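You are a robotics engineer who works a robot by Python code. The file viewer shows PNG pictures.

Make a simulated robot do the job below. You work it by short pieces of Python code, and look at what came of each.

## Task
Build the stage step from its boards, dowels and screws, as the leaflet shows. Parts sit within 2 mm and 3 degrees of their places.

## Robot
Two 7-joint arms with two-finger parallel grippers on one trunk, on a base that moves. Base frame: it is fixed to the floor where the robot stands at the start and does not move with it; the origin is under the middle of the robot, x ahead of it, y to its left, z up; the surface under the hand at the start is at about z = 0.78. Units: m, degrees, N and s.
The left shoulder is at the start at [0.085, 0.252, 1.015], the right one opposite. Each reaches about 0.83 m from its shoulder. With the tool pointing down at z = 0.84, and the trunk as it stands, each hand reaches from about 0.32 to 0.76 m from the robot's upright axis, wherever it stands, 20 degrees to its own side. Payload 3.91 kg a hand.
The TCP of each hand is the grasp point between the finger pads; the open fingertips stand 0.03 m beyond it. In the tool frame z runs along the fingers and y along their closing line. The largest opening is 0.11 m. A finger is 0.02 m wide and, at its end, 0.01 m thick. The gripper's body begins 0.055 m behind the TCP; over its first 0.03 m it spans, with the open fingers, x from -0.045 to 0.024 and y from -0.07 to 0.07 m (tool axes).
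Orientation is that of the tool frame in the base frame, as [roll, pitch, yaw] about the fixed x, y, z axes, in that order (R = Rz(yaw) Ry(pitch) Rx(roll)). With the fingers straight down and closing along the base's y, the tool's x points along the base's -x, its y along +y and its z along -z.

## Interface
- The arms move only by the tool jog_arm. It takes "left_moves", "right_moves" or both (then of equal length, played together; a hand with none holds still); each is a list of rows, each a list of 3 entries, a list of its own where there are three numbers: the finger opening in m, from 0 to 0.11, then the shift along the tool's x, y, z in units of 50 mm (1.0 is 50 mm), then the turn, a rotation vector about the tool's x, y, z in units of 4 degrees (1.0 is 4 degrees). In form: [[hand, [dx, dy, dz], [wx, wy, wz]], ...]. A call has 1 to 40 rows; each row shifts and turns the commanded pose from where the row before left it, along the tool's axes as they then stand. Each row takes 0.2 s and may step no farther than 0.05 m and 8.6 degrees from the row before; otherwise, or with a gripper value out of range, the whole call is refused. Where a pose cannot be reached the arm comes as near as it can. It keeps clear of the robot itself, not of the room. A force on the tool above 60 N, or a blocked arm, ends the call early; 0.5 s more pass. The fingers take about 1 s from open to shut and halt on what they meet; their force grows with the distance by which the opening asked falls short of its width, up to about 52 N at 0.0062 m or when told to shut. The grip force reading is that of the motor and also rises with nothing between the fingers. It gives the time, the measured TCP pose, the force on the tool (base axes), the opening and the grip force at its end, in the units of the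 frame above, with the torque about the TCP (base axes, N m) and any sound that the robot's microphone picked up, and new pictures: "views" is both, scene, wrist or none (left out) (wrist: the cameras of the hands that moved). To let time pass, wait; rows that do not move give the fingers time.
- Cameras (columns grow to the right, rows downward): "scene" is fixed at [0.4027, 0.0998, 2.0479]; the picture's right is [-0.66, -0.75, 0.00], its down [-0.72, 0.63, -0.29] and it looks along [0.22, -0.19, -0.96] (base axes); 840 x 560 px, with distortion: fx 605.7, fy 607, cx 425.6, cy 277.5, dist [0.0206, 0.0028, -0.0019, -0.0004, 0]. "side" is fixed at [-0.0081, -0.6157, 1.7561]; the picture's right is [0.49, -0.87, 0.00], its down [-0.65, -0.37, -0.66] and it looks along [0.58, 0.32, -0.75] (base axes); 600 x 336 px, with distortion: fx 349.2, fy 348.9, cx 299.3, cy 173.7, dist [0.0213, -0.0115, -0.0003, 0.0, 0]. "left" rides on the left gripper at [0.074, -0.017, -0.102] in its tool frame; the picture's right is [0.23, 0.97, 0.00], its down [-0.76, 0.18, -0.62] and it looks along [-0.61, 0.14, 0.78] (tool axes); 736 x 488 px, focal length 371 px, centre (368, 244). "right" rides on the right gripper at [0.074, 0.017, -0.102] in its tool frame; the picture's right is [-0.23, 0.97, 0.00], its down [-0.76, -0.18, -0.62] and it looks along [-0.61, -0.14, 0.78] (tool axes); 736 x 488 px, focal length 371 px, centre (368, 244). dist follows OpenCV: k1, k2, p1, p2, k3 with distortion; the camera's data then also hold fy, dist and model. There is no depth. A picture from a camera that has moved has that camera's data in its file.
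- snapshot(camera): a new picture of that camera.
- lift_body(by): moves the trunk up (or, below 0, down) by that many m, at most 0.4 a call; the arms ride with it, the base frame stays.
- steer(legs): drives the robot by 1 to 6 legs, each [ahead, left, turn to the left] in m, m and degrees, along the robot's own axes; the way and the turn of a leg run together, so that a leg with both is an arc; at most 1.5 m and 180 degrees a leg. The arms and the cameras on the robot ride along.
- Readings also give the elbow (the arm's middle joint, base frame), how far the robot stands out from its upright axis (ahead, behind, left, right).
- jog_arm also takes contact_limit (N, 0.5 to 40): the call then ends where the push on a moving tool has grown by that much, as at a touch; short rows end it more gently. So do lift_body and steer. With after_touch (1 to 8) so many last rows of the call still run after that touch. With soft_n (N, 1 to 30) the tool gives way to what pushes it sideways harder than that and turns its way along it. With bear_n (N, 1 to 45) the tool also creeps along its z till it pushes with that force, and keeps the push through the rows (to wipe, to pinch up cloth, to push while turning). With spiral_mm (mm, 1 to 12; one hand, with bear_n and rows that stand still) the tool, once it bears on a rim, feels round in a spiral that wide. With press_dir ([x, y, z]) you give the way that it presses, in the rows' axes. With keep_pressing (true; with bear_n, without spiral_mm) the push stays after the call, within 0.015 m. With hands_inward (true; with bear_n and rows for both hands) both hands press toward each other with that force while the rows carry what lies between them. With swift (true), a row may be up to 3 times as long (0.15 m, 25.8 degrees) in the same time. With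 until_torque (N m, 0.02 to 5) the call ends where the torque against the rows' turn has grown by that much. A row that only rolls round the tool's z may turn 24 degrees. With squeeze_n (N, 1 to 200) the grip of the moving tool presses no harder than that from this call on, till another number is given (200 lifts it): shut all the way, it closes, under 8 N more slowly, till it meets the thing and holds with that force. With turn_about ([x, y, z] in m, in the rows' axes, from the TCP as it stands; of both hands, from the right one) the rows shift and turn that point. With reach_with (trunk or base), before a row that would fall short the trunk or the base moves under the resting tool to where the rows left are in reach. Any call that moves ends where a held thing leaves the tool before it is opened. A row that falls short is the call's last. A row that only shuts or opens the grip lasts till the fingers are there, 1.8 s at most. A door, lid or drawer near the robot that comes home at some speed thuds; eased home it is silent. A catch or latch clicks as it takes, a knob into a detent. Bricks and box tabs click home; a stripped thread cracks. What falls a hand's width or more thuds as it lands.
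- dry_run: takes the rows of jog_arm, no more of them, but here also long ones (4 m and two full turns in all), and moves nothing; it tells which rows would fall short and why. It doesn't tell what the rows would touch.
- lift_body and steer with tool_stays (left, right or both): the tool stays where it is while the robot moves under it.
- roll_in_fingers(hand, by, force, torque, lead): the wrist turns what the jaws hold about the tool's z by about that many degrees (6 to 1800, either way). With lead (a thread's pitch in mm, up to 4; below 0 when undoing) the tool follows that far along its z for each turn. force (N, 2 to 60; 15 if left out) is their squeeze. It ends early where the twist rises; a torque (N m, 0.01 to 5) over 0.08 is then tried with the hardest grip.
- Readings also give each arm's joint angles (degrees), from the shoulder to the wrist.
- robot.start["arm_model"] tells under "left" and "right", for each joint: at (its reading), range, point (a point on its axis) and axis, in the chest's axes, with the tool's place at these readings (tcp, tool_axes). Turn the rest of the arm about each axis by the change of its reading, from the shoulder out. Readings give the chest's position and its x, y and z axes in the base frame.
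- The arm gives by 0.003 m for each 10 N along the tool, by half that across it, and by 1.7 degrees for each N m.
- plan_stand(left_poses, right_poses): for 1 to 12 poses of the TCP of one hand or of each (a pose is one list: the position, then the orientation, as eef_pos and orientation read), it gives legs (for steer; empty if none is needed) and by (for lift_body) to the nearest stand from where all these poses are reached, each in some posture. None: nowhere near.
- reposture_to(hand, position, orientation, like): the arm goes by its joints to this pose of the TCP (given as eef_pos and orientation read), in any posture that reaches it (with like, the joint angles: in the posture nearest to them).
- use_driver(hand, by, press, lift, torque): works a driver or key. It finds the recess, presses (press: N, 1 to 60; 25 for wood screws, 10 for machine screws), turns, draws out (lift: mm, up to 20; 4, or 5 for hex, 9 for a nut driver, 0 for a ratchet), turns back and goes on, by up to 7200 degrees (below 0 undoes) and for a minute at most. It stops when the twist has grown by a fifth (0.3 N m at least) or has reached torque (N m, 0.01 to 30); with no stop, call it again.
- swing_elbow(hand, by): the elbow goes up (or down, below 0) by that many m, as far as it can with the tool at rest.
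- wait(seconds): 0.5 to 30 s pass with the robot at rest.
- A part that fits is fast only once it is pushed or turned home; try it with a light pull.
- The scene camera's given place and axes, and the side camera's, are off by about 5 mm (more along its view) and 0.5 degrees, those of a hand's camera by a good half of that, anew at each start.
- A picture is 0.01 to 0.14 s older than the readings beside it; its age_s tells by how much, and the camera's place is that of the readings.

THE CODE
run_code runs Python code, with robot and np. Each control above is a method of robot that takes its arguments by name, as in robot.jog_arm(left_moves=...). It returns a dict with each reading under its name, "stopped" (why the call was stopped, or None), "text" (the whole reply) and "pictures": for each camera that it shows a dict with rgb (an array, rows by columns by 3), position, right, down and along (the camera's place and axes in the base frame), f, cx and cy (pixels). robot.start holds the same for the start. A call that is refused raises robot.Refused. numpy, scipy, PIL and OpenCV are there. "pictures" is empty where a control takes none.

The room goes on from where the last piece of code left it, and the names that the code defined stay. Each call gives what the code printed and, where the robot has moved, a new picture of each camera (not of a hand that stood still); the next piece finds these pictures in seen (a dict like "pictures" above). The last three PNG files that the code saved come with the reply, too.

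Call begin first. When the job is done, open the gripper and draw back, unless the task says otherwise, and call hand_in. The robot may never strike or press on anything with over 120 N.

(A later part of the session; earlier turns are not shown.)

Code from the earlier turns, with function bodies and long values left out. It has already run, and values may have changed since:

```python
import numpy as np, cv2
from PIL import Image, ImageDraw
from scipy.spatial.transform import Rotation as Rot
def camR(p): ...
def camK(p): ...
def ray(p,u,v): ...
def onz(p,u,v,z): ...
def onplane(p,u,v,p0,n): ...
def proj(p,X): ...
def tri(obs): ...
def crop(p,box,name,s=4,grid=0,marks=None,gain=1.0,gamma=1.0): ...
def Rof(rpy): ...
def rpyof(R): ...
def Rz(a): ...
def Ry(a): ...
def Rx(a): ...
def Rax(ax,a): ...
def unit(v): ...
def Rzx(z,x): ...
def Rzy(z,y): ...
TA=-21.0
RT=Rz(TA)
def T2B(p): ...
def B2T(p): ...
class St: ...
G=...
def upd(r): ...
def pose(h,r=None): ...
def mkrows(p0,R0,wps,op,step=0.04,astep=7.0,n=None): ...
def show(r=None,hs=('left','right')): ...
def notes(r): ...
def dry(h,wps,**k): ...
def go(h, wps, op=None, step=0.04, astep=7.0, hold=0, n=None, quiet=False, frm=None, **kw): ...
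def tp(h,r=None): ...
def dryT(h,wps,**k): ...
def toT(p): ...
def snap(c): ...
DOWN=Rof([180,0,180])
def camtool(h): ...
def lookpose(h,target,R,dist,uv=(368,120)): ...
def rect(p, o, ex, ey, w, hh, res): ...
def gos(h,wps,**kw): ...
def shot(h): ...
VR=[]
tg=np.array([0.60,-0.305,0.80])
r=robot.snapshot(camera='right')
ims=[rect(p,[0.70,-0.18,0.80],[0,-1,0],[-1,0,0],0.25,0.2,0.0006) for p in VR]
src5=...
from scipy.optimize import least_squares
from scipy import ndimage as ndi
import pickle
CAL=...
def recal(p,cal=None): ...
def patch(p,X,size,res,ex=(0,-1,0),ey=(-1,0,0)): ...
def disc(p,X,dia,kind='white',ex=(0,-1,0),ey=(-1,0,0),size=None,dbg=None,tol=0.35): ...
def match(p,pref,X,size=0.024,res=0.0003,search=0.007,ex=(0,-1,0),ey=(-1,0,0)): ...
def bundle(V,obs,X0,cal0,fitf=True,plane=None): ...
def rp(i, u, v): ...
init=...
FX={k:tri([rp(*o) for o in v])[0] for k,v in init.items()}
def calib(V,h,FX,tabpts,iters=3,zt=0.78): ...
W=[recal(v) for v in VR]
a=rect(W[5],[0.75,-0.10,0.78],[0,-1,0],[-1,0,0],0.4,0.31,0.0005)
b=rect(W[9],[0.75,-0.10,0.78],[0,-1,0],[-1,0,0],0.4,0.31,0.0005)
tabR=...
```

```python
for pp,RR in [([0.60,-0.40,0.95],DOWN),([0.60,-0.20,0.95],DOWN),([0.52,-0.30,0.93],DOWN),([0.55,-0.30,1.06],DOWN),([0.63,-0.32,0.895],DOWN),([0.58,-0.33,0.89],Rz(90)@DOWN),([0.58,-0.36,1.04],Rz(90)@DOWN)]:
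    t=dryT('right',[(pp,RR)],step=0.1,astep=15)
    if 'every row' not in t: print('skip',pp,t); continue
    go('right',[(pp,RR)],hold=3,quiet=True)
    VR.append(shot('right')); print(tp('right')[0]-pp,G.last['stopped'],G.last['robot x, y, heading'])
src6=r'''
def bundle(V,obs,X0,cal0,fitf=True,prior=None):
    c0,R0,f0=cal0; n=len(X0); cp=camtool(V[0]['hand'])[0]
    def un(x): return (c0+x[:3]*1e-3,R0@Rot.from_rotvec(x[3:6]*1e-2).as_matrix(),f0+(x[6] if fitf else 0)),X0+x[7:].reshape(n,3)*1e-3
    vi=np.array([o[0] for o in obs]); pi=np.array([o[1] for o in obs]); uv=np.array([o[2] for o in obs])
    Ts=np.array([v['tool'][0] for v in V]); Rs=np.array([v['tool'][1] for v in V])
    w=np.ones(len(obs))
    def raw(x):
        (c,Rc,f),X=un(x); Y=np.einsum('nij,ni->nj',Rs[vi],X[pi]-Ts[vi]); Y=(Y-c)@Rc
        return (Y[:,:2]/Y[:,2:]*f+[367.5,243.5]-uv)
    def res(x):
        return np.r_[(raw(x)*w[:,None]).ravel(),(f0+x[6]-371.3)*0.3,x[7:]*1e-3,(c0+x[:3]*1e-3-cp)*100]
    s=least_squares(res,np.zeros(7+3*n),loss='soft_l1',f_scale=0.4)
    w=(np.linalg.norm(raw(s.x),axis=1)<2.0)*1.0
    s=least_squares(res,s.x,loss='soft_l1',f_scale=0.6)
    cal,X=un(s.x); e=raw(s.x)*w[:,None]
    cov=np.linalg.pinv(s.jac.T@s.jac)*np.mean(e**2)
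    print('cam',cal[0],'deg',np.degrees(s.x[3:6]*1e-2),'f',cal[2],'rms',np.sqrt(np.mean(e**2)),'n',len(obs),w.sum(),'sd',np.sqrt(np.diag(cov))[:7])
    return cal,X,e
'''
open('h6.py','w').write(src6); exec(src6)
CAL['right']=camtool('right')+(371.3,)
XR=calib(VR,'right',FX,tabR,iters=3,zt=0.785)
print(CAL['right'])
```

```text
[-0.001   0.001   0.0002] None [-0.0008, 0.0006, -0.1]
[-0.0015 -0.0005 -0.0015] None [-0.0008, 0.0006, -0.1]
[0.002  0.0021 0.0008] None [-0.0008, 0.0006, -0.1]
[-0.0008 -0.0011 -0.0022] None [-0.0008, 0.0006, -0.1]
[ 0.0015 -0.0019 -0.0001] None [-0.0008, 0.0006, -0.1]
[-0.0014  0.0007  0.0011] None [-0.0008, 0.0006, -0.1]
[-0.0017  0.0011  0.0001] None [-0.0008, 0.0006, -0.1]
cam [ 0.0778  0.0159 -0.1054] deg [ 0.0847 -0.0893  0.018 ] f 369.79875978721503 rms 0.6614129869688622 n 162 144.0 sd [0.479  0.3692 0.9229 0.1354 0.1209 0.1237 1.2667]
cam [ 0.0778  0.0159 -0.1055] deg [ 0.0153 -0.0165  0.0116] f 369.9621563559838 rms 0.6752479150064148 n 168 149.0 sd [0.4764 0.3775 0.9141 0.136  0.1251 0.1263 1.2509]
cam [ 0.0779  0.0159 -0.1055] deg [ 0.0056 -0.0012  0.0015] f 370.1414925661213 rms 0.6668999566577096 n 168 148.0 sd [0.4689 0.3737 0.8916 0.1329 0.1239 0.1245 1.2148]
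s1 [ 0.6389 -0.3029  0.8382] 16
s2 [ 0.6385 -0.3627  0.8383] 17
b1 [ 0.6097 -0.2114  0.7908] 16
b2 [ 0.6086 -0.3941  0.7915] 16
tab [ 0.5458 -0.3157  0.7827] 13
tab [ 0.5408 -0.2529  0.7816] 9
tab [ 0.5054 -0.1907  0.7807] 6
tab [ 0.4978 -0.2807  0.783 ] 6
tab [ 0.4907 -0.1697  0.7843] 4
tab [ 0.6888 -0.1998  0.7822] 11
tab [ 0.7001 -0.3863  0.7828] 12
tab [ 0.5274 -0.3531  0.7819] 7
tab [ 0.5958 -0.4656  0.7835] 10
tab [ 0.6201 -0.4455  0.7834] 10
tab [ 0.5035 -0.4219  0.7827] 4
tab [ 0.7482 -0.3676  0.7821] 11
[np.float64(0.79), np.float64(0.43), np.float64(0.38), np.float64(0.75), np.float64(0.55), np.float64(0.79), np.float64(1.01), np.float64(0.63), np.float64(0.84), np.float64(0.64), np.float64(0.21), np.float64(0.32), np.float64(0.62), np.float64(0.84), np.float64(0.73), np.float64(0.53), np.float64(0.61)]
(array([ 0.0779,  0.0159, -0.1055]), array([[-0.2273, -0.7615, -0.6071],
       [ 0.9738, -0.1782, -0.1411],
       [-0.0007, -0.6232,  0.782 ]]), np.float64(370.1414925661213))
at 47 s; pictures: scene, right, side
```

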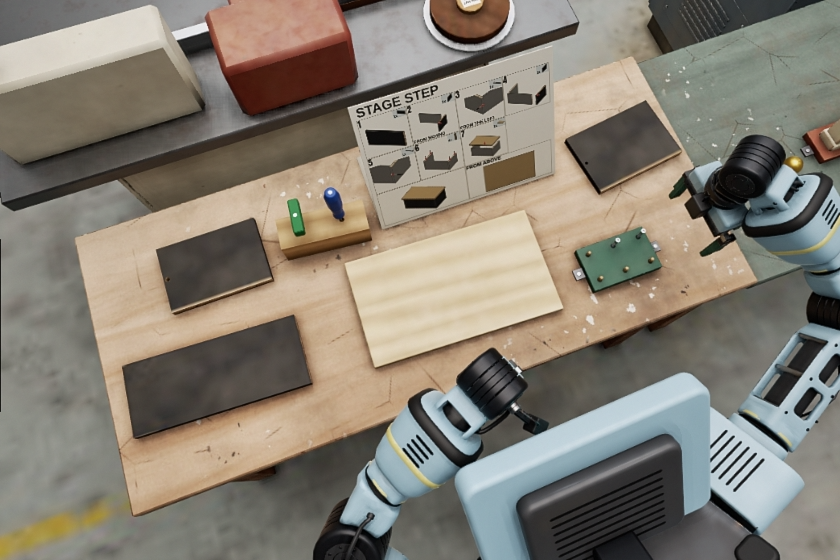

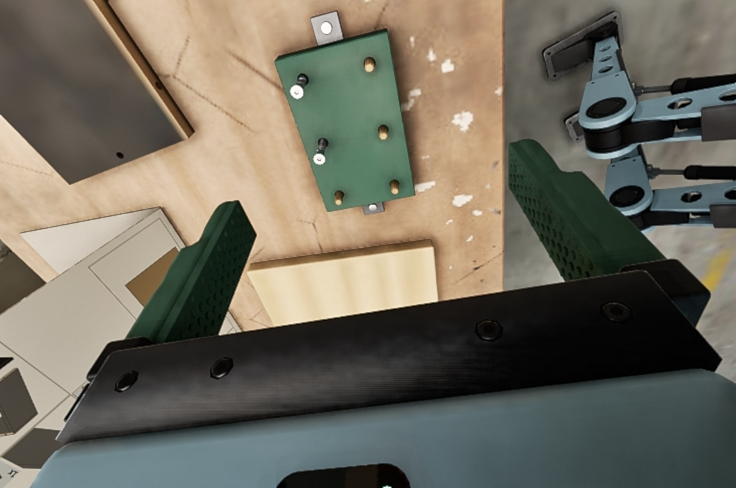

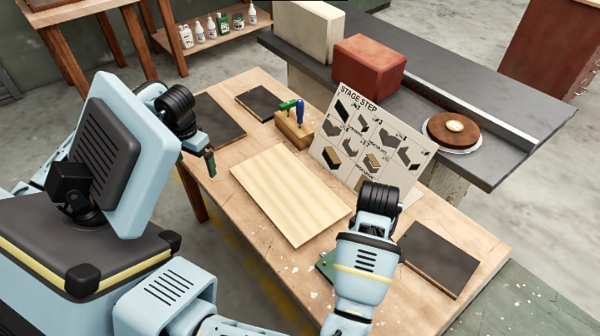

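```python
for v in VR:
    t,R=v['tool']; c=R.T@(v['position']-t); M=R.T@camR(v)
    print((c*1000).round(2), np.degrees(Rot.from_matrix(camtool('right')[1].T@M).as_rotvec()).round(2), v['age_s'])
print(VR[0]['right'], robot.snapshot(camera='right')['pictures']['right']['right'])
for i in range(4):
    r=upd(robot.jog_arm(right_moves=[[0.11,[0,0,0],[0,0,0]]]*2)); print(r['right_eef_pos'],r['right_orientation'],r['right_joint angles'])
for i in range(4):
    r=upd(robot.jog_arm(right_moves=[[0.11,[0,0,0.02],[0,0,0]]]+[[0.11,[0,0,0],[0,0,0]]]*2)); print(r['right_eef_pos'],r['right_orientation'],r['right_joint angles'])
```

```text
[  72.59   15.92 -103.37] [ 0.07 -0.06  0.15] 0.021
[  74.25   16.4  -102.11] [ 0.17 -0.25  0.04] 0.03
[  73.24   16.41 -103.07] [ 0.04 -0.21  0.02] 0.025
[  73.91   17.64 -102.58] [ 0.06 -0.17 -0.04] 0.019
[  74.8    16.17 -101.81] [ 0.13 -0.13  0.01] 0.014
[  73.78   15.31 -103.96] [ 0.15 -0.1   0.04] 0.04
[  73.18   16.87 -102.06] [ 0.16 -0.1   0.09] 0.033
[  73.08   15.87 -103.31] [ 0.1   0.01 -0.03] 0.028
[  72.11   16.9  -103.5 ] [ 0.28 -0.04  0.07] 0.023
[  72.82   18.71 -103.53] [ 0.11 -0.23  0.03] 0.015
[  73.19   15.53 -102.7 ] [ 0.04 -0.14 -0.2 ] 0.044
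[  72.24   16.73 -102.79] [ 0.17 -0.33  0.06] 0.023
[  73.65   13.95 -103.17] [ 0.13 -0.22  0.04] 0.036
[  73.08   15.12 -102.52] [-0.04 -0.2  -0.11] 0.031
[  74.56   15.09 -103.22] [ 0.05 -0.17 -0.12] 0.027
[  74.69   17.18 -103.67] [-0.08 -0.11 -0.01] 0.019
[  75.31   16.56 -105.02] [ 0.03 -0.04  0.11] 0.025
[0.2267 0.974  0.0043] [-0.8294  0.5586 -0.0022]
[0.4113, -0.5424, 1.0398] [-179.7, 0.1, -110.8] [13.4, 102.0, 49.0, 91.9, 103.4, -115.7, -57.0]
[0.4114, -0.5424, 1.0397] [-179.7, 0.1, -110.8] [13.4, 102.0, 49.0, 91.9, 103.4, -115.7, -57.0]
[0.4114, -0.5424, 1.0398] [-179.7, 0.1, -110.8] [13.4, 102.0, 49.0, 91.9, 103.4, -115.7, -57.0]
[0.4114, -0.5424, 1.0398] [-179.7, 0.1, -110.8] [13.4, 102.0, 49.0, 91.9, 103.4, -115.7, -57.0]
[0.4114, -0.5424, 1.0398] [-179.7, 0.1, -110.8] [13.4, 102.0, 49.0, 91.9, 103.4, -115.7, -57.0]
[0.4115, -0.5438, 1.0375] [-179.7, 0.1, -110.8] [13.3, 102.0, 48.9, 91.9, 103.3, -115.4, -57.1]
[0.4136, -0.5438, 1.0376] [-179.7, 0.1, -110.8] [13.3, 101.9, 48.8, 92.0, 103.2, -115.4, -57.1]
[0.4126, -0.5449, 1.0356] [-179.7, 0.1, -110.8] [13.2, 101.8, 48.8, 92.1, 103.2, -115.3, -57.1]
at 52 s; pictures: scene, right, side
```

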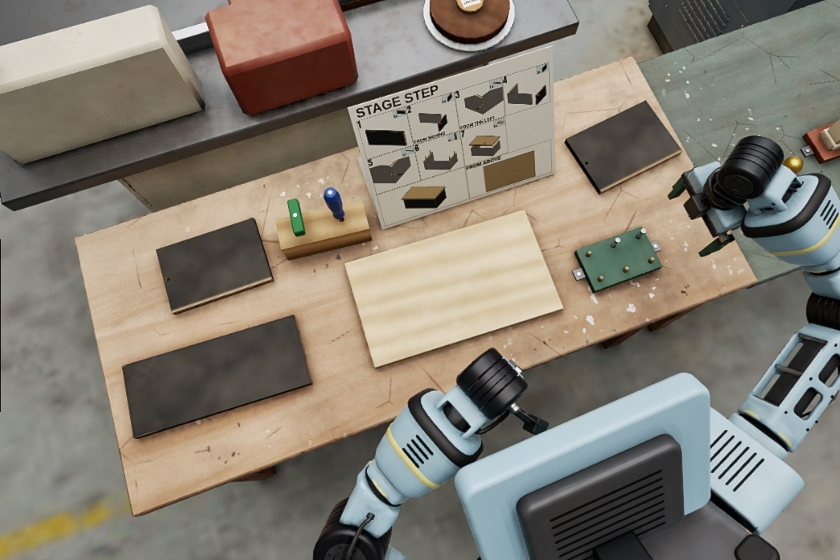

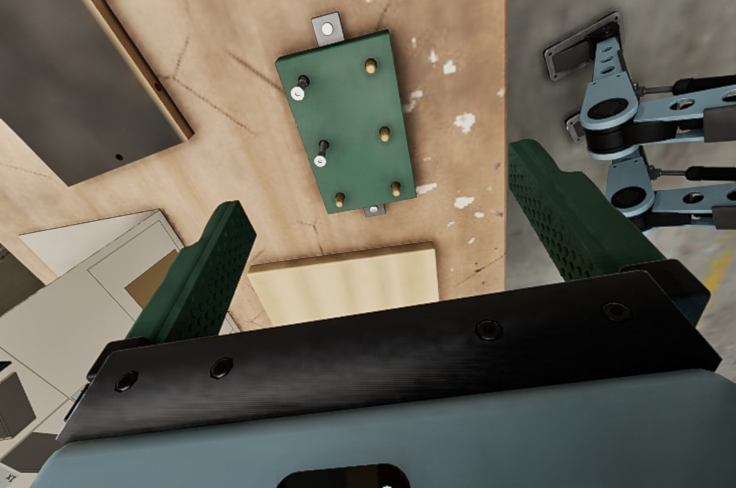

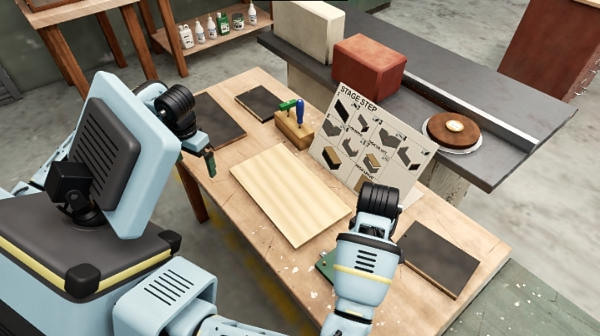

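```python
def meanmount(V):
    cs=[v['tool_r'][1].T@(v['position']-v['tool_r'][0]) for v in V]
    Ms=Rot.from_matrix([v['tool_r'][1].T@camR(v) for v in V]).mean().as_matrix()
    return np.mean(cs,0),Ms
for v in VR: v.setdefault('tool_r',v['tool'])
MNT={'right':meanmount(VR)}; print(MNT)
def toolfromcam(p):
    c,M=MNT[p['hand']]; R=camR(p)@M.T; return p['position']-R@c,R
for v in VR: v['tool']=toolfromcam(v)
XR=calib(VR,'right',dict(zip(FX,XR[:4])),[x[:2] for x in XR[4:]],iters=3,zt=0.7825)
print(CAL['right'])
```

```text
{'right': (array([ 0.0736,  0.0163, -0.1031]), array([[-0.2274, -0.7614, -0.6071],
       [ 0.9738, -0.1777, -0.1418],
       [ 0.0001, -0.6234,  0.7819]]))}
cam [ 0.0781  0.0155 -0.1066] deg [0.2476 0.018  0.0063] f 372.01375822492685 rms 0.6633048734415556 n 166 151.0 sd [0.398  0.3821 0.8721 0.1228 0.1248 0.1358 1.1641]
cam [ 0.0779  0.0155 -0.1066] deg [0.001  0.0094 0.0021] f 371.73719393118347 rms 0.6601283621908355 n 168 151.0 sd [0.3847 0.3712 0.8476 0.1197 0.1226 0.136  1.126 ]
cam [ 0.0779  0.0155 -0.1065] deg [-0.0057  0.0041 -0.0001] f 371.65502278224767 rms 0.6593380159705707 n 168 151.0 sd [0.3849 0.3695 0.8476 0.119  0.1219 0.1358 1.1178]
s1 [ 0.639  -0.3032  0.837 ] 16
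s2 [ 0.6388 -0.3632  0.8373] 17
b1 [ 0.6094 -0.2117  0.7896] 16
b2 [ 0.6089 -0.3953  0.7894] 16
tab [ 0.5462 -0.3156  0.7819] 13
tab [ 0.5387 -0.2559  0.7821] 9
tab [ 0.5036 -0.1919  0.7811] 6
tab [ 0.497  -0.2835  0.7812] 6
tab [ 0.4906 -0.1726  0.7858] 4
tab [ 0.6872 -0.2032  0.7808] 11
tab [ 0.7024 -0.3856  0.7806] 12
tab [ 0.5245 -0.3506  0.7812] 7
tab [ 0.5969 -0.4667  0.7806] 10
tab [ 0.6197 -0.4468  0.7805] 10
tab [ 0.5016 -0.4251  0.778 ] 4
tab [ 0.7508 -0.3662  0.7802] 11
[np.float64(0.5), np.float64(0.78), np.float64(0.93), np.float64(0.55), np.float64(0.89), np.float64(0.5), np.float64(0.68), np.float64(0.86), np.float64(0.77), np.float64(0.73), np.float64(0.37), np.float64(0.46), np.float64(0.89), np.float64(0.45), np.float64(0.51), np.float64(0.45), np.float64(0.46)]
(array([ 0.0779,  0.0155, -0.1065]), array([[-0.227 , -0.764 , -0.6039],
       [ 0.9739, -0.1789, -0.1398],
       [-0.0012, -0.6199,  0.7847]]), np.float64(371.65502278224767))
at 52 s; pictures: none, as the robot has not moved
```

```python
def blend(v,a=0.5):
    t1,R1=v['tool_r']; t2,R2=toolfromcam(v)
    R=Rot.from_matrix([R1,R2]).mean([1-a+1e-9,a+1e-9]).as_matrix()
    t2=v['position']-R@MNT[v['hand']][0]
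    return t1*(1-a)+t2*a,R
def getobs(V,X,names):
    W=[recal(v) for v in V]; obs=[]
    for j in range(len(X)):
        oo=[]
        if j<len(names):
            for i,w in enumerate(W):
                d=disc(w,X[j],0.010 if names[j][0]=='s' else 0.009,tol=0.15)
                if d: oo.append((i,j,d[0]))
        else:
            best=[]
            for ri in range(len(W)):
                o2=[]
                for i,w in enumerate(W):
                    d=match(w,W[ri],X[j])
                    if d: o2.append((i,j,d[0]))
                if len(o2)>len(best): best=o2
            oo=best
        if len(oo)>=3: obs+=oo
    return obs
obsR=getobs(VR,XR,list(FX))
for a in (0,0.3,0.5,0.7,1):
    for v in VR: v['tool']=blend(v,a)
    print(a,end=' '); _=bundle(VR,obsR,XR,CAL['right'])
def bundle2(V,obs,X0,cal0,sp=0.55,sr=0.07,spx=0.2):
    c0,R0,f0=cal0; n=len(X0); m=len(V); cp=MNT[V[0]['hand']][0]
    vi=np.array([o[0] for o in obs]); pi=np.array([o[1] for o in obs]); uv=np.array([o[2] for o in obs])
    Ts=np.array([v['tool'][0] for v in V]); Rs=np.array([v['tool'][1] for v in V]); w=np.ones(len(obs))
    def un(x): return (c0+x[:3]*1e-3,R0@Rot.from_rotvec(np.radians(x[3:6])).as_matrix(),371.3),X0+x[6:6+3*n].reshape(n,3)*1e-3,x[6+3*n:].reshape(m,6)
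    def raw(x):
        (c,Rc,f),X,D=un(x); R2=Rs@Rot.from_rotvec(np.radians(D[:,3:])).as_matrix(); T2=Ts+D[:,:3]*1e-3
        Y=np.einsum('nij,ni->nj',R2[vi],X[pi]-T2[vi]); Y=(Y-c)@Rc
        return (Y[:,:2]/Y[:,2:]*f+[367.5,243.5]-uv)
    def res(x):
        D=x[6+3*n:].reshape(m,6); e=raw(x)*w[:,None]/spx; e=np.sign(e)*np.sqrt(2*4*(np.sqrt(1+e*e/4)-1))
        return np.r_[e.ravel(),(D[:,:3]/sp).ravel(),(D[:,3:]/sr).ravel(),x[6:6+3*n]*1e-2,(c0+x[:3]*1e-3-cp)/0.003]
    s=least_squares(res,np.zeros(6+3*n+6*m)); w=(np.linalg.norm(raw(s.x),axis=1)<0.8)*1.0; s=least_squares(res,s.x)
    cal,X,D=un(s.x); e=raw(s.x)*w[:,None]; sd=np.sqrt(np.diag(np.linalg.inv(s.jac.T@s.jac)))
    print('cam',cal[0],'ddeg',s.x[3:6],'rms',np.sqrt(np.mean(e**2)),len(obs),w.sum(),'sd',sd[:9],'D',D.std(0))
    return cal,X,D
for v in VR: v['tool']=blend(v,0.5)
cal,X2,D=bundle2(VR,obsR,XR,CAL['right']); print(X2)
```

```text
0 cam [ 0.0779  0.016  -0.1054] deg [-0.2491 -0.0336 -0.0234] f 370.06084103384296 rms 0.6920066462012351 n 167 149.0 sd [0.4893 0.3898 0.9448 0.1402 0.1283 0.1296 1.2889]
0.3 cam [ 0.0779  0.0158 -0.1054] deg [-0.1691 -0.0036 -0.0648] f 370.71402960364696 rms 0.5947154235843449 n 167 158.0 sd [0.3671 0.2863 0.7162 0.1084 0.0972 0.1027 0.978 ]
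0.5 cam [ 0.078   0.0157 -0.1058] deg [-0.1097  0.0304 -0.1062] f 371.3375006795473 rms 0.5782656438644325 n 167 163.0 sd [0.3313 0.2567 0.6537 0.0994 0.089  0.1031 0.8981]
0.7 cam [ 0.0781  0.0156 -0.1062] deg [-0.0701  0.0319 -0.0926] f 371.6551952414627 rms 0.5796578050780332 n 167 162.0 sd [0.3283 0.2595 0.6623 0.1006 0.0892 0.1095 0.9132]
1 cam [ 0.0779  0.0155 -0.1066] deg [ 0.0077  0.0028 -0.0047] f 371.67256188625316 rms 0.6372986385419311 n 167 148.0 sd [0.3714 0.3541 0.8205 0.1154 0.1171 0.1303 1.0875]
cam [ 0.0782  0.0158 -0.1064] ddeg [-0.1149  0.0201 -0.1241] rms 0.10047438824793703 167 162.0 sd [0.3259 0.2955 0.9911 0.0382 0.0766 0.0965 0.2105 0.2064 0.8118] D [0.338  0.3956 0.4202 0.0257 0.0221 0.0359]
[[ 0.639  -0.3032  0.8373]
 [ 0.639  -0.363   0.8373]
 [ 0.6095 -0.2113  0.7894]
 [ 0.6092 -0.395   0.7898]
 [ 0.5465 -0.3154  0.7815]
 [ 0.538  -0.2565  0.7815]
 [ 0.503  -0.1931  0.7813]
 [ 0.4967 -0.284   0.7814]
 [ 0.4895 -0.1704  0.781 ]
 [ 0.6861 -0.2042  0.7812]
 [ 0.7031 -0.3849  0.7811]
 [ 0.5235 -0.3495  0.7814]
 [ 0.5976 -0.4663  0.7814]
 [ 0.6203 -0.4463  0.7813]
 [ 0.5013 -0.4234  0.7813]
 [ 0.7511 -0.3652  0.7812]]
at 52 s; pictures: none, as the robot has not moved
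```

```python
CAL['right']=cal; XR=X2; ZT=0.7813
src7=r'''
def shot(h):
    r=robot.snapshot(camera=h); p=toT(r['pictures'][h])
    if h in('left','right'):
        p['tool_r']=tp(h); p['hand']=h; p['tool']=p['tool_r']
        if h in MNT: p['tool']=blend(p,0.55)
        p['given']=(p['position'],camR(p))
    return p
def cshot(h): return recal(shot(h))
def baseT():
    x,y,a=G.last['robot x, y, heading']; p=B2T([x,y,0]); return np.array([p[0],p[1],a-TA])
def walk(x,y,a,**kw):
    b=baseT(); d=Rz(-b[2])@np.array([x-b[0],y-b[1],0]); legs=[]
    if np.linalg.norm(d)>0.004: legs.append([float(d[0]),float(d[1]),0.])
    if abs(a-b[2])>0.5: legs.append([0.,0.,float(a-b[2])])
    r=upd(robot.steer(legs=legs,**kw)); print('base',baseT(),r['stopped'],notes(r)); return r
AM=robot.start['arm_model']
def fkc(h,q,full=False):
    m=AM[h]; R=np.eye(3); t=np.zeros(3); ps=[];ax=[]
    for i in range(7):
        a=unit(m['axis'][i]); p=np.array(m['point'][i]); ps.append(R@p+t); ax.append(R@a)
        th=np.radians(q[i]-m['at'][i]); K=np.array([[0,-a[2],a[1]],[a[2],0,-a[0]],[-a[1],a[0],0]])
        Ri=np.eye(3)+np.sin(th)*K+(1-np.cos(th))*K@K; t=t+R@(p-Ri@p); R=R@Ri
    P=R@np.array(m['tcp'])+t; RR=R@np.array(m['tool_axes']).T
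    return (P,RR,np.array(ps),np.array(ax)) if full else (P,RR)
def chestT(r=None):
    r=r or G.last; return B2T(r['chest position']),RT.T@np.array(r['chest axes']).T
'''
open('h7.py','w').write(src7); exec(src7)
for h in('left','right'):
    c,C=chestT(); P_,R_=fkc(h,G.last[h+'_joint angles']); print(c+C@P_, tp(h)[0], np.degrees(Rot.from_matrix((C@R_).T@tp(h)[1]).as_rotvec()))
gos('right',[([0.45,-0.25,1.05],Rz(20)@DOWN)])
r=upd(robot.steer(legs=[[0,0,-21]])); print(baseT()); show()
walk(0.03,0.40,0); show()
```

```text
[0.4133 0.1261 1.0646] [0.4128 0.1249 1.065 ] [-0.0178 -0.1462 -0.1355]
[ 0.5795 -0.3583  1.0364] [ 0.5805 -0.3608  1.0356] [0.1503 0.0252 0.0466]
right T [ 0.4494 -0.2481  1.0523] z [-0.003 -0.001 -1.   ] y [-0.339  0.941 -0.   ] F_T [ 0.1 -0.4 -0.1] M_T [ 0.02 -0.02  0.  ] w 0.1102 gf 0.1 q [46.2, 111.5, 21.4, 121.9, 126.6, -104.5, 39.8]
  t 54.3 stopped None base [-0.0008, 0.0006, -0.1] trunk [-0.275, 0.239] ["right joints allow a turn about the tool's z of: [160.0, -220.0]"]
[0.0021 0.0029 0.7   ]
left T [ 0.4312 -0.0264  1.0648] z [-0.  0. -1.] y [-0.012  1.     0.   ] F_T [ 0.4 -1.1 -0.5] M_T [0.03 0.   0.03] w 0.1101 gf 0.1 q [141.2, 3.3, -66.3, 86.3, -73.9, 114.8, -89.9]
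right T [ 0.3351 -0.3896  1.0526] z [-0.003  0.    -1.   ] y [0.005 1.    0.   ] F_T [-0.2  0.5 -0.1] M_T [0.01 0.01 0.02] w 0.1102 gf 0.1 q [46.2, 111.3, 21.4, 121.8, 126.5, -104.5, 39.6]
  t 55.9 stopped None base [0.003, 0.002, -20.3] trunk [-0.274, 0.241] []
base [0.025  0.4001 0.1   ] None []
left T [0.4586 0.369  1.0637] z [ 0.002  0.    -1.   ] y [-0.005  1.    -0.   ] F_T [-0.7 -0.4  0.5] M_T [-0.01 -0.05  0.03] w 0.1101 gf 0.1 q [141.2, 3.3, -66.3, 86.3, -73.9, 114.7, -89.9]
right T [0.3588 0.0062 1.0517] z [-0. -0. -1.] y [ 0.012  1.    -0.   ] F_T [-0.  -0.4 -0.5] M_T [-0.01 -0.03  0.02] w 0.1102 gf 0.1 q [46.2, 111.3, 21.4, 121.8, 126.5, -104.5, 39.6]
  t 60.1 stopped None base [0.1667, 0.3646, -20.9] trunk [-0.274, 0.241] []
at 60 s; pictures: scene, right, left, side
```

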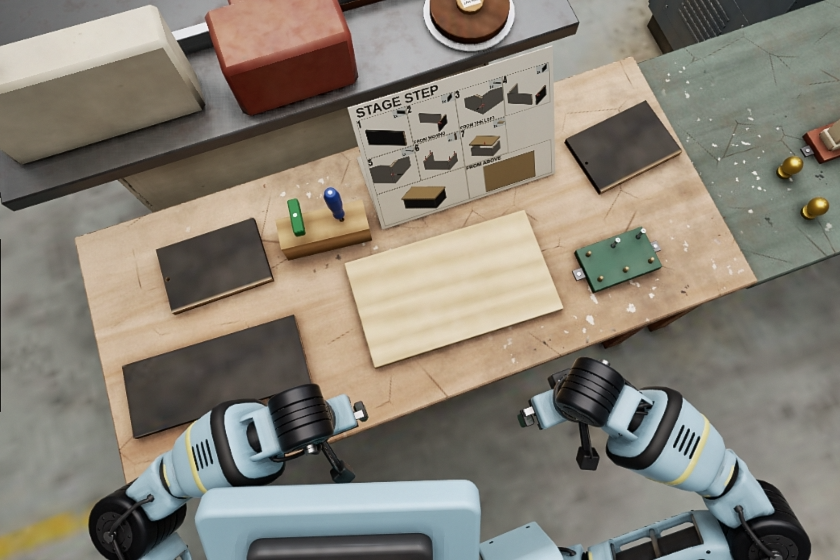

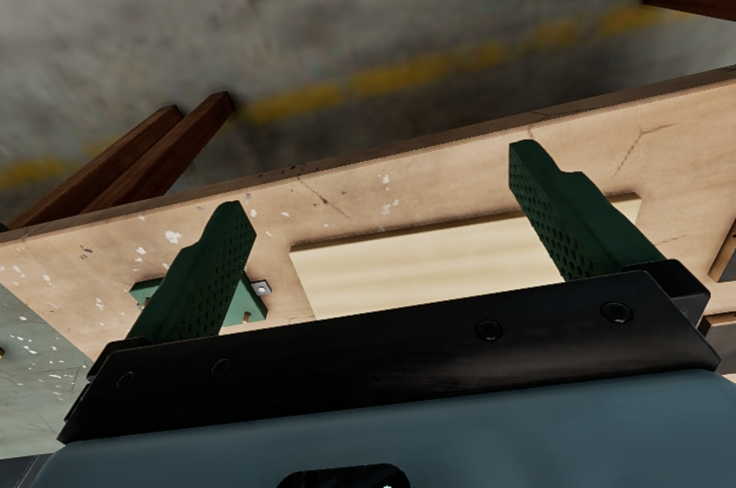

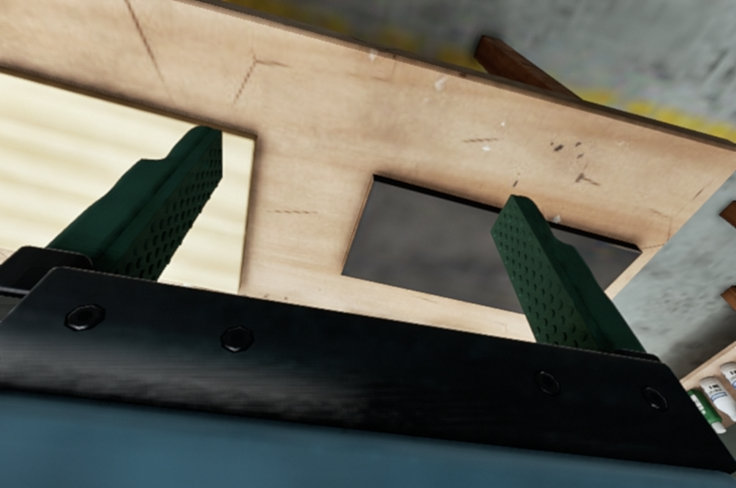

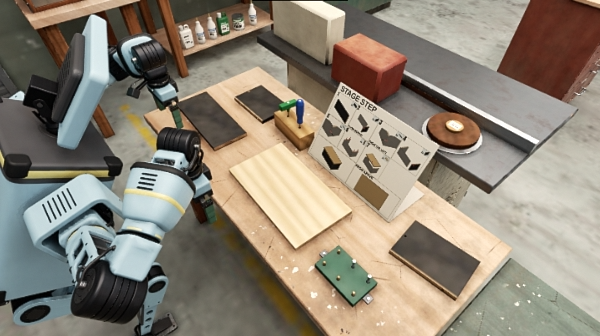

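```python
VL=[]
tg=np.array([0.53,0.55,0.781])
L=[lookpose('left',tg,Rz(yaw)@Ry(tilt)@Rx(roll)@DOWN,dist) for yaw,tilt,roll,dist in [(0,0,0,0.34),(0,-25,0,0.25),(-45,0,0,0.24),(-90,0,0,0.26),(-130,0,0,0.22),(-60,15,0,0.30),(0,10,-15,0.22),(45,0,0,0.26),(80,0,0,0.22),(0,-10,20,0.3)]]
L+=[([0.52,0.65,0.93],DOWN),([0.52,0.45,0.93],DOWN),([0.45,0.55,0.90],DOWN),([0.55,0.55,0.87],DOWN),([0.52,0.57,0.87],Rz(-90)@DOWN),([0.52,0.62,1.0],Rz(-90)@DOWN)]
for pp,RR in L:
    t=dryT('left',[(pp,RR)],step=0.1,astep=15)
    if 'every row' not in t or pp[2]<0.865: print('skip',pp,t); continue
    go('left',[(pp,RR)],hold=3,quiet=True)
    VL.append(shot('left')); print(tp('left')[0]-pp,G.last['stopped'],G.last['left_joint angles'])
MNT['left']=meanmount(VL); print(MNT['left'])
for v in VL: v['tool']=blend(v,0.55)
CAL['left']=MNT['left']+(371.3,)
a=rect(recal(VL[0]),[0.80,0.80,ZT],[0,-1,0],[-1,0,0],0.6,0.4,0.0005)
Image.fromarray(a).save('a.png')
```

```text
[-0.0015  0.0013 -0.0015] None [142.7, 35.4, -81.2, 106.8, -70.1, 103.6, -105.0]
[ 0.002  -0.0022  0.0022] None [138.1, 42.6, -89.4, 135.1, -101.5, 90.9, -88.0]
[-0.0015  0.0016  0.0001] None [134.5, 37.4, -88.7, 106.5, -80.7, 94.6, -155.8]
skip [0.5282 0.5624 0.9231] left hand would fall short: row 2, 3, 4 (row 2: joint 7 at its end (1 is at the shoulder); short by 0.002 m and 5.0 degrees; another posture of the arm reaches the last pose; with reach_with the robot looks for a place from which the rows are in reach)
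skip [0.5305 0.5485 0.8855] left hand would fall short: row 2, 3, 4, 5, 6 (row 2: joint 7 at its end (1 is at the shoulder); short by 0.003 m and 11.0 degrees; another posture of the arm reaches the last pose; with reach_with the robot looks for a place from which the rows are in reach)
[0.0003 0.0001 0.0002] None [141.0, 23.0, -89.8, 89.5, -73.1, 111.4, -172.2]
[ 0.0002 -0.0005  0.001 ] None [133.5, 42.6, -93.1, 96.6, -66.9, 85.5, -126.0]
[ 0.0009  0.0023 -0.0016] None [145.7, 34.5, -98.8, 104.6, -72.4, 88.7, -66.3]
[-0.0012 -0.0014  0.0003] None [143.9, 35.5, -103.5, 106.0, -75.8, 83.7, -32.4]
[-0.0004 -0.0008 -0.0001] None [151.6, 17.0, -99.0, 109.2, -76.6, 101.3, -90.4]
[0.0021 0.0013 0.0014] None [146.4, 50.8, -97.1, 108.2, -74.5, 94.8, -122.6]
[-0.0013 -0.0023 -0.0001] None [143.0, 20.3, -95.0, 97.6, -72.7, 89.0, -103.9]
[-0.0009  0.0018  0.0011] None [143.3, 41.0, -96.7, 122.6, -75.6, 87.4, -99.9]
[-0.0012  0.0014 -0.0016] None [138.5, 34.2, -100.3, 100.9, -79.4, 85.6, -115.0]
skip [0.52, 0.57, 0.87] left hand would fall short: row 5, 6 (row 5: joint 7 at its end (1 is at the shoulder); short by 0.005 m and 14.0 degrees; another posture of the arm reaches the last pose; with reach_with the robot looks for a place from which the rows are in reach)
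skip [0.52, 0.62, 1.0] left hand would fall short: row 4, 5, 6 (row 4: joint 7 at its end (1 is at the shoulder); short by 0.004 m and 2.0 degrees; another posture of the arm reaches the last pose; with reach_with the robot looks for a place from which the rows are in reach)
(array([ 0.0733, -0.018 , -0.1027]), array([[ 0.2276, -0.7619, -0.6064],
       [ 0.9738,  0.1778,  0.142 ],
       [-0.0004, -0.6228,  0.7824]]))
at 84 s; pictures: scene, left, side, a.png
```

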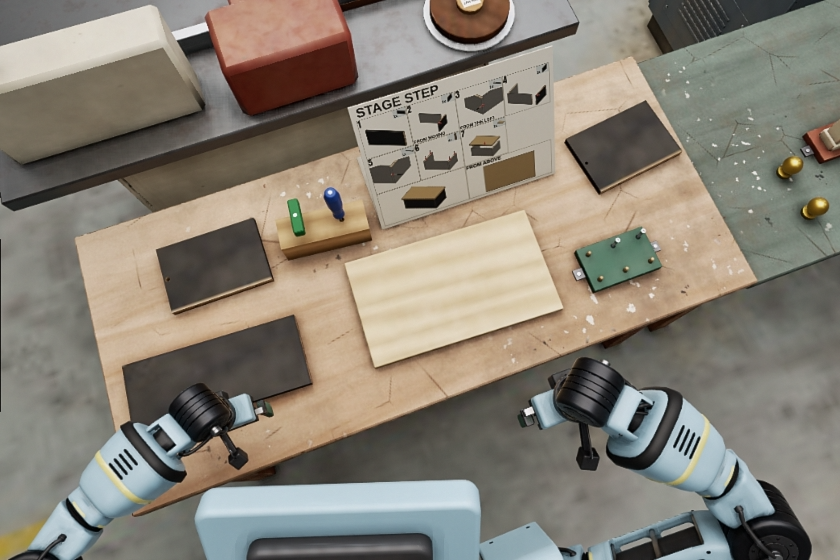

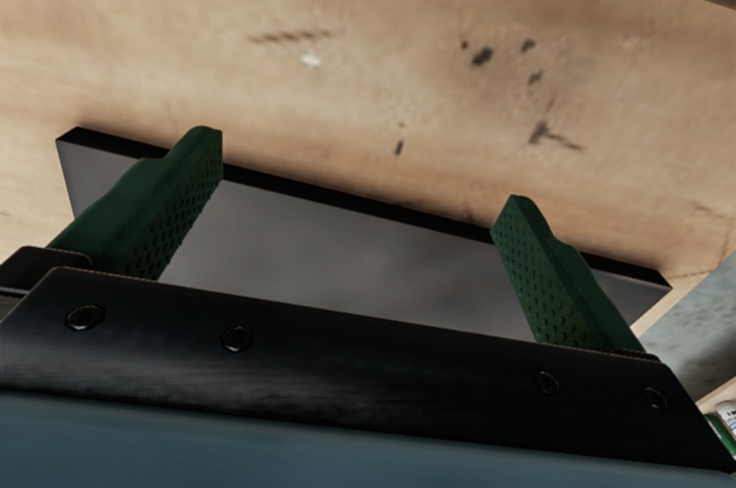

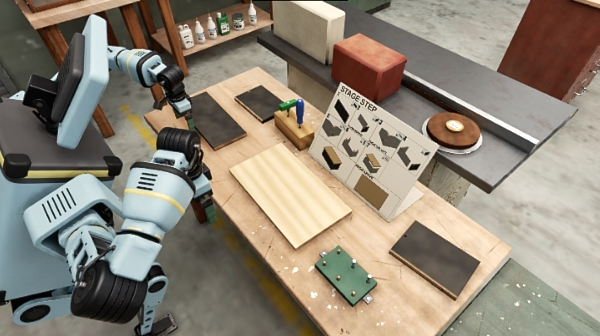

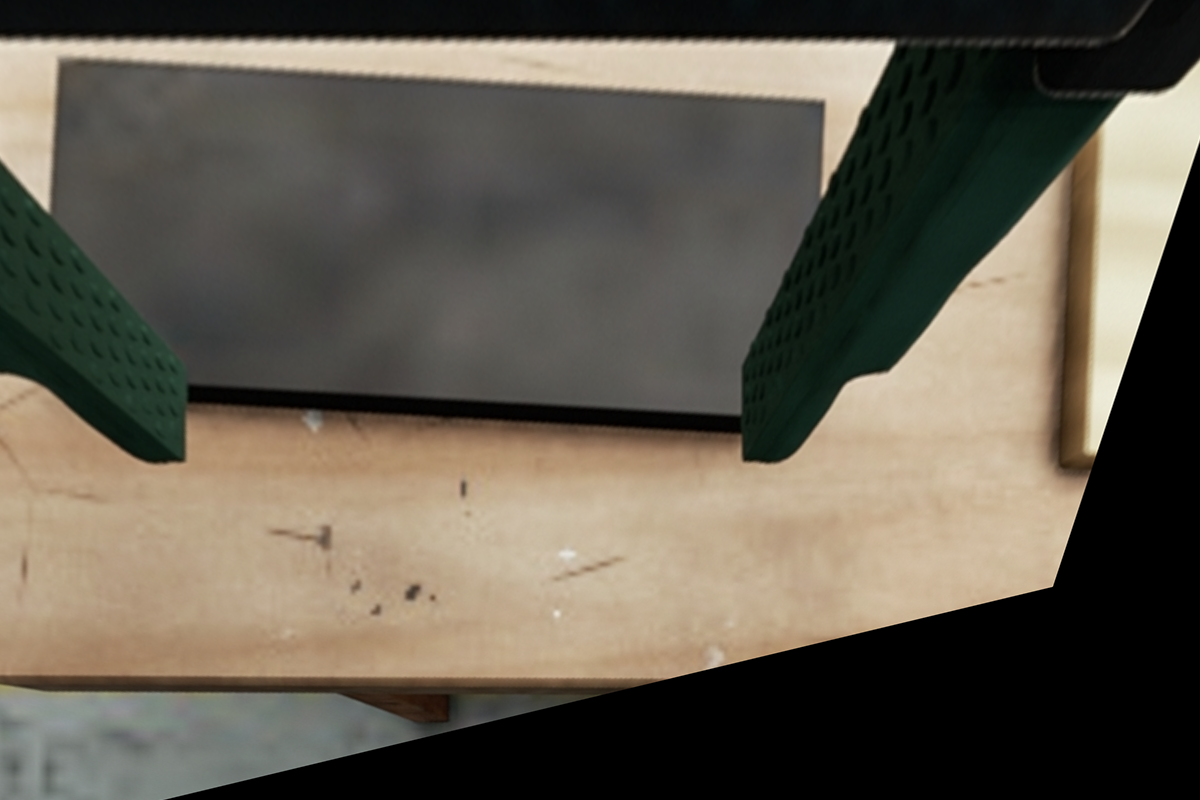

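```python
L=[lookpose('left',tg,Rz(yaw)@Ry(tilt)@Rx(roll)@DOWN,dist) for yaw,tilt,roll,dist in [(90,0,0,0.30),(130,0,0,0.24),(170,0,0,0.22),(170,10,0,0.28),(90,10,0,0.22)]]
for pp,RR in L:
    t=dryT('left',[(pp,RR)],step=0.1,astep=15)
    if 'every row' not in t or pp[2]<0.865: print('skip',pp,t); continue
    go('left',[(pp,RR)],hold=3,quiet=True)
    VL.append(shot('left'))
tabL=[(0.8-v*0.0005,0.8-u*0.0005) for u,v in [(463,492),(318,537),(365,598),(418,594),(570,562),(556,614),(713,655),(285,634),(25,567),(605,565),(80,495),(290,533)]]
XL=np.array([[x,y,ZT] for x,y in tabL])
for it in range(3):
    obsL=getobs(VL,XL,[])
    cal,XL,D=bundle2(VL,obsL,XL,CAL['left']); CAL['left']=cal
print(XL, np.bincount([o[1] for o in obsL])); print(CAL['left'])
pickle.dump((CAL,MNT),open('cal.pk','wb'))
```

```text
cam [ 0.0711 -0.0175 -0.0981] ddeg [-0.2664  0.0195 -0.3437] rms 0.0598716878908467 138 136.0 sd [0.3775 0.3243 0.9768 0.0668 0.1003 0.1188 0.1885 0.1857 0.7794] D [0.4991 0.5009 0.3333 0.0245 0.0214 0.0186]
cam [ 0.0711 -0.0174 -0.0982] ddeg [ 0.0074 -0.0373  0.0013] rms 0.0579253438184054 137 135.0 sd [0.3772 0.3241 0.9769 0.0667 0.1006 0.1186 0.1884 0.1856 0.7797] D [0.4938 0.4945 0.3555 0.0226 0.0201 0.0197]
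cam [ 0.0711 -0.0174 -0.098 ] ddeg [-0.0102 -0.0025  0.0137] rms 0.060016083972736514 136 134.0 sd [0.3779 0.3239 0.9783 0.0668 0.1006 0.1187 0.1886 0.1856 0.7797] D [0.5018 0.4924 0.3322 0.021  0.0218 0.0213]
[[0.5548 0.5667 0.7801]
 [0.5334 0.6406 0.7801]
 [0.5031 0.6171 0.7801]
 [0.5052 0.5909 0.7801]
 [0.5215 0.5154 0.7801]
 [0.4957 0.5223 0.7801]
 [0.4725 0.4435 0.7813]
 [0.4852 0.6569 0.7802]
 [0.5178 0.7854 0.7801]
 [0.5201 0.4982 0.78  ]
 [0.5536 0.7583 0.78  ]
 [0.5353 0.6544 0.7801]] [17 15 15 15 14 13  0  9  5 12  7 14]
(array([ 0.0711, -0.0174, -0.098 ]), array([[ 0.2317, -0.7578, -0.61  ],
       [ 0.9728,  0.1827,  0.1425],
       [ 0.0035, -0.6264,  0.7795]]), 371.3)
at 95 s; pictures: scene, left, side
```

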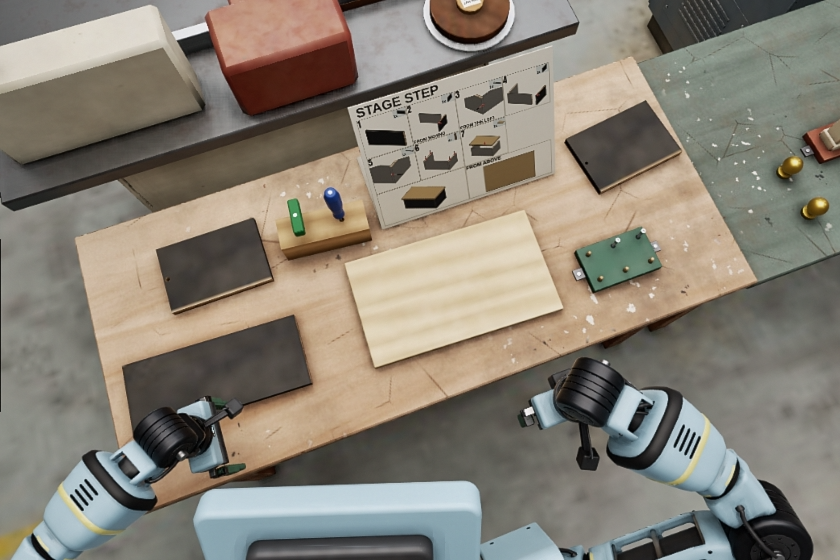

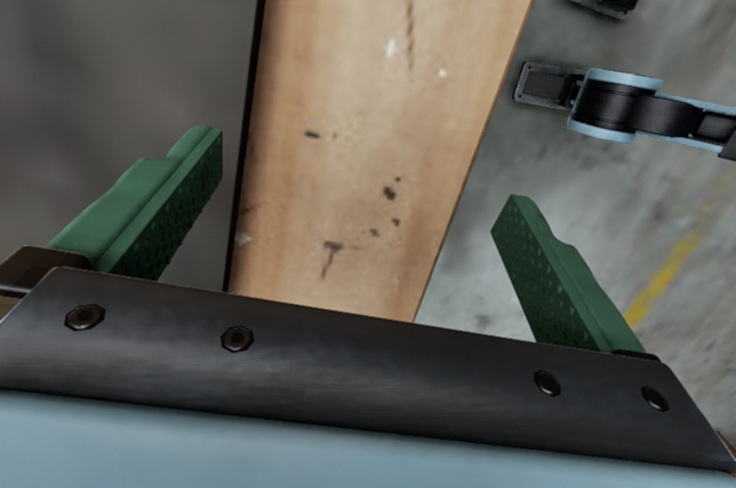

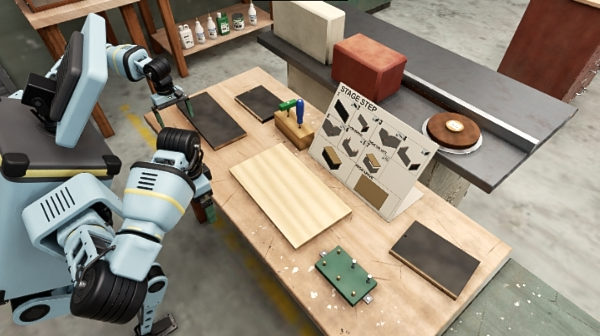

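```python
def tcam(p):
    q=dict(p); q['tool']=(np.zeros(3),np.eye(3)); return recal(q)
ims=[]
for v in (VL[-1],VR[4]):
    q=tcam(v)
    for s in(-1,1):
        a=rect(q,[-0.025,s*0.055,0.04],[1,0,0],[0,0,-1],0.05,0.09,0.00015).astype(float)
        a=np.clip(255*(a/255*2.0)**0.7,0,255).astype(np.uint8)
        for x in(-0.01,0,0.01): a[::4,int((x+0.025)/0.00015)]=(255,0,0)
        for z in(0.03,0,-0.03): a[int((0.04-z)/0.00015),::4]=(255,0,0)
        ims.append(a)
Image.fromarray(np.hstack(ims)).save('a.png')
gos('left',[([0.55,0.58,0.98],DOWN),([0.77,0.56,0.95],Ry(-12)@DOWN)],hold=3)
pSL=cshot('left')
gos('left',[([0.66,0.42,0.98],Rz(-30)@Ry(-35)@DOWN)],hold=3)
pT=cshot('left')
crop(pSL,(50,0,700,330),'b.png',2.2,20)
crop(pT,(100,0,600,330),'c.png',2.8,20)
```

```text
left T [0.7692 0.5587 0.9476] z [ 0.206 -0.003 -0.979] y [-0.003  1.    -0.003] F_T [-0.6 -0.3  0.6] M_T [-0.03  0.01  0.02] w 0.1101 gf 0.1 q [135.5, 3.8, -91.9, 25.9, -88.5, 88.1, -157.9]
  t 99.9 stopped None base [0.1668, 0.3648, -20.8] trunk [-0.275, 0.239] ['left_mean force: [0.2, -0.05, -0.34]', 'right_mean force: [-0.17, 0.43, 0.44]', "left joints allow a turn about the tool's z of: [10.0, -330.0]"]
left T [0.6625 0.4219 0.9814] z [ 0.498 -0.285 -0.819] y [ 0.497  0.868 -0.   ] F_T [-1.   0.9 -0.4] M_T [ 0.04 -0.01  0.03] w 0.1101 gf 0.0 q [137.9, 21.1, -88.2, 87.7, -99.7, 69.3, -139.9]
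  t 102.1 stopped None base [0.1668, 0.3648, -20.8] trunk [-0.28, 0.235] ['left_mean force: [0.07, -0.2, 0.06]', 'right_mean force: [0.28, 0.26, 0.04]', "left joints allow a turn about the tool's z of: [30.0, -350.0]"]
at 102 s; pictures: scene, left, side, a.png, b.png, c.png
```

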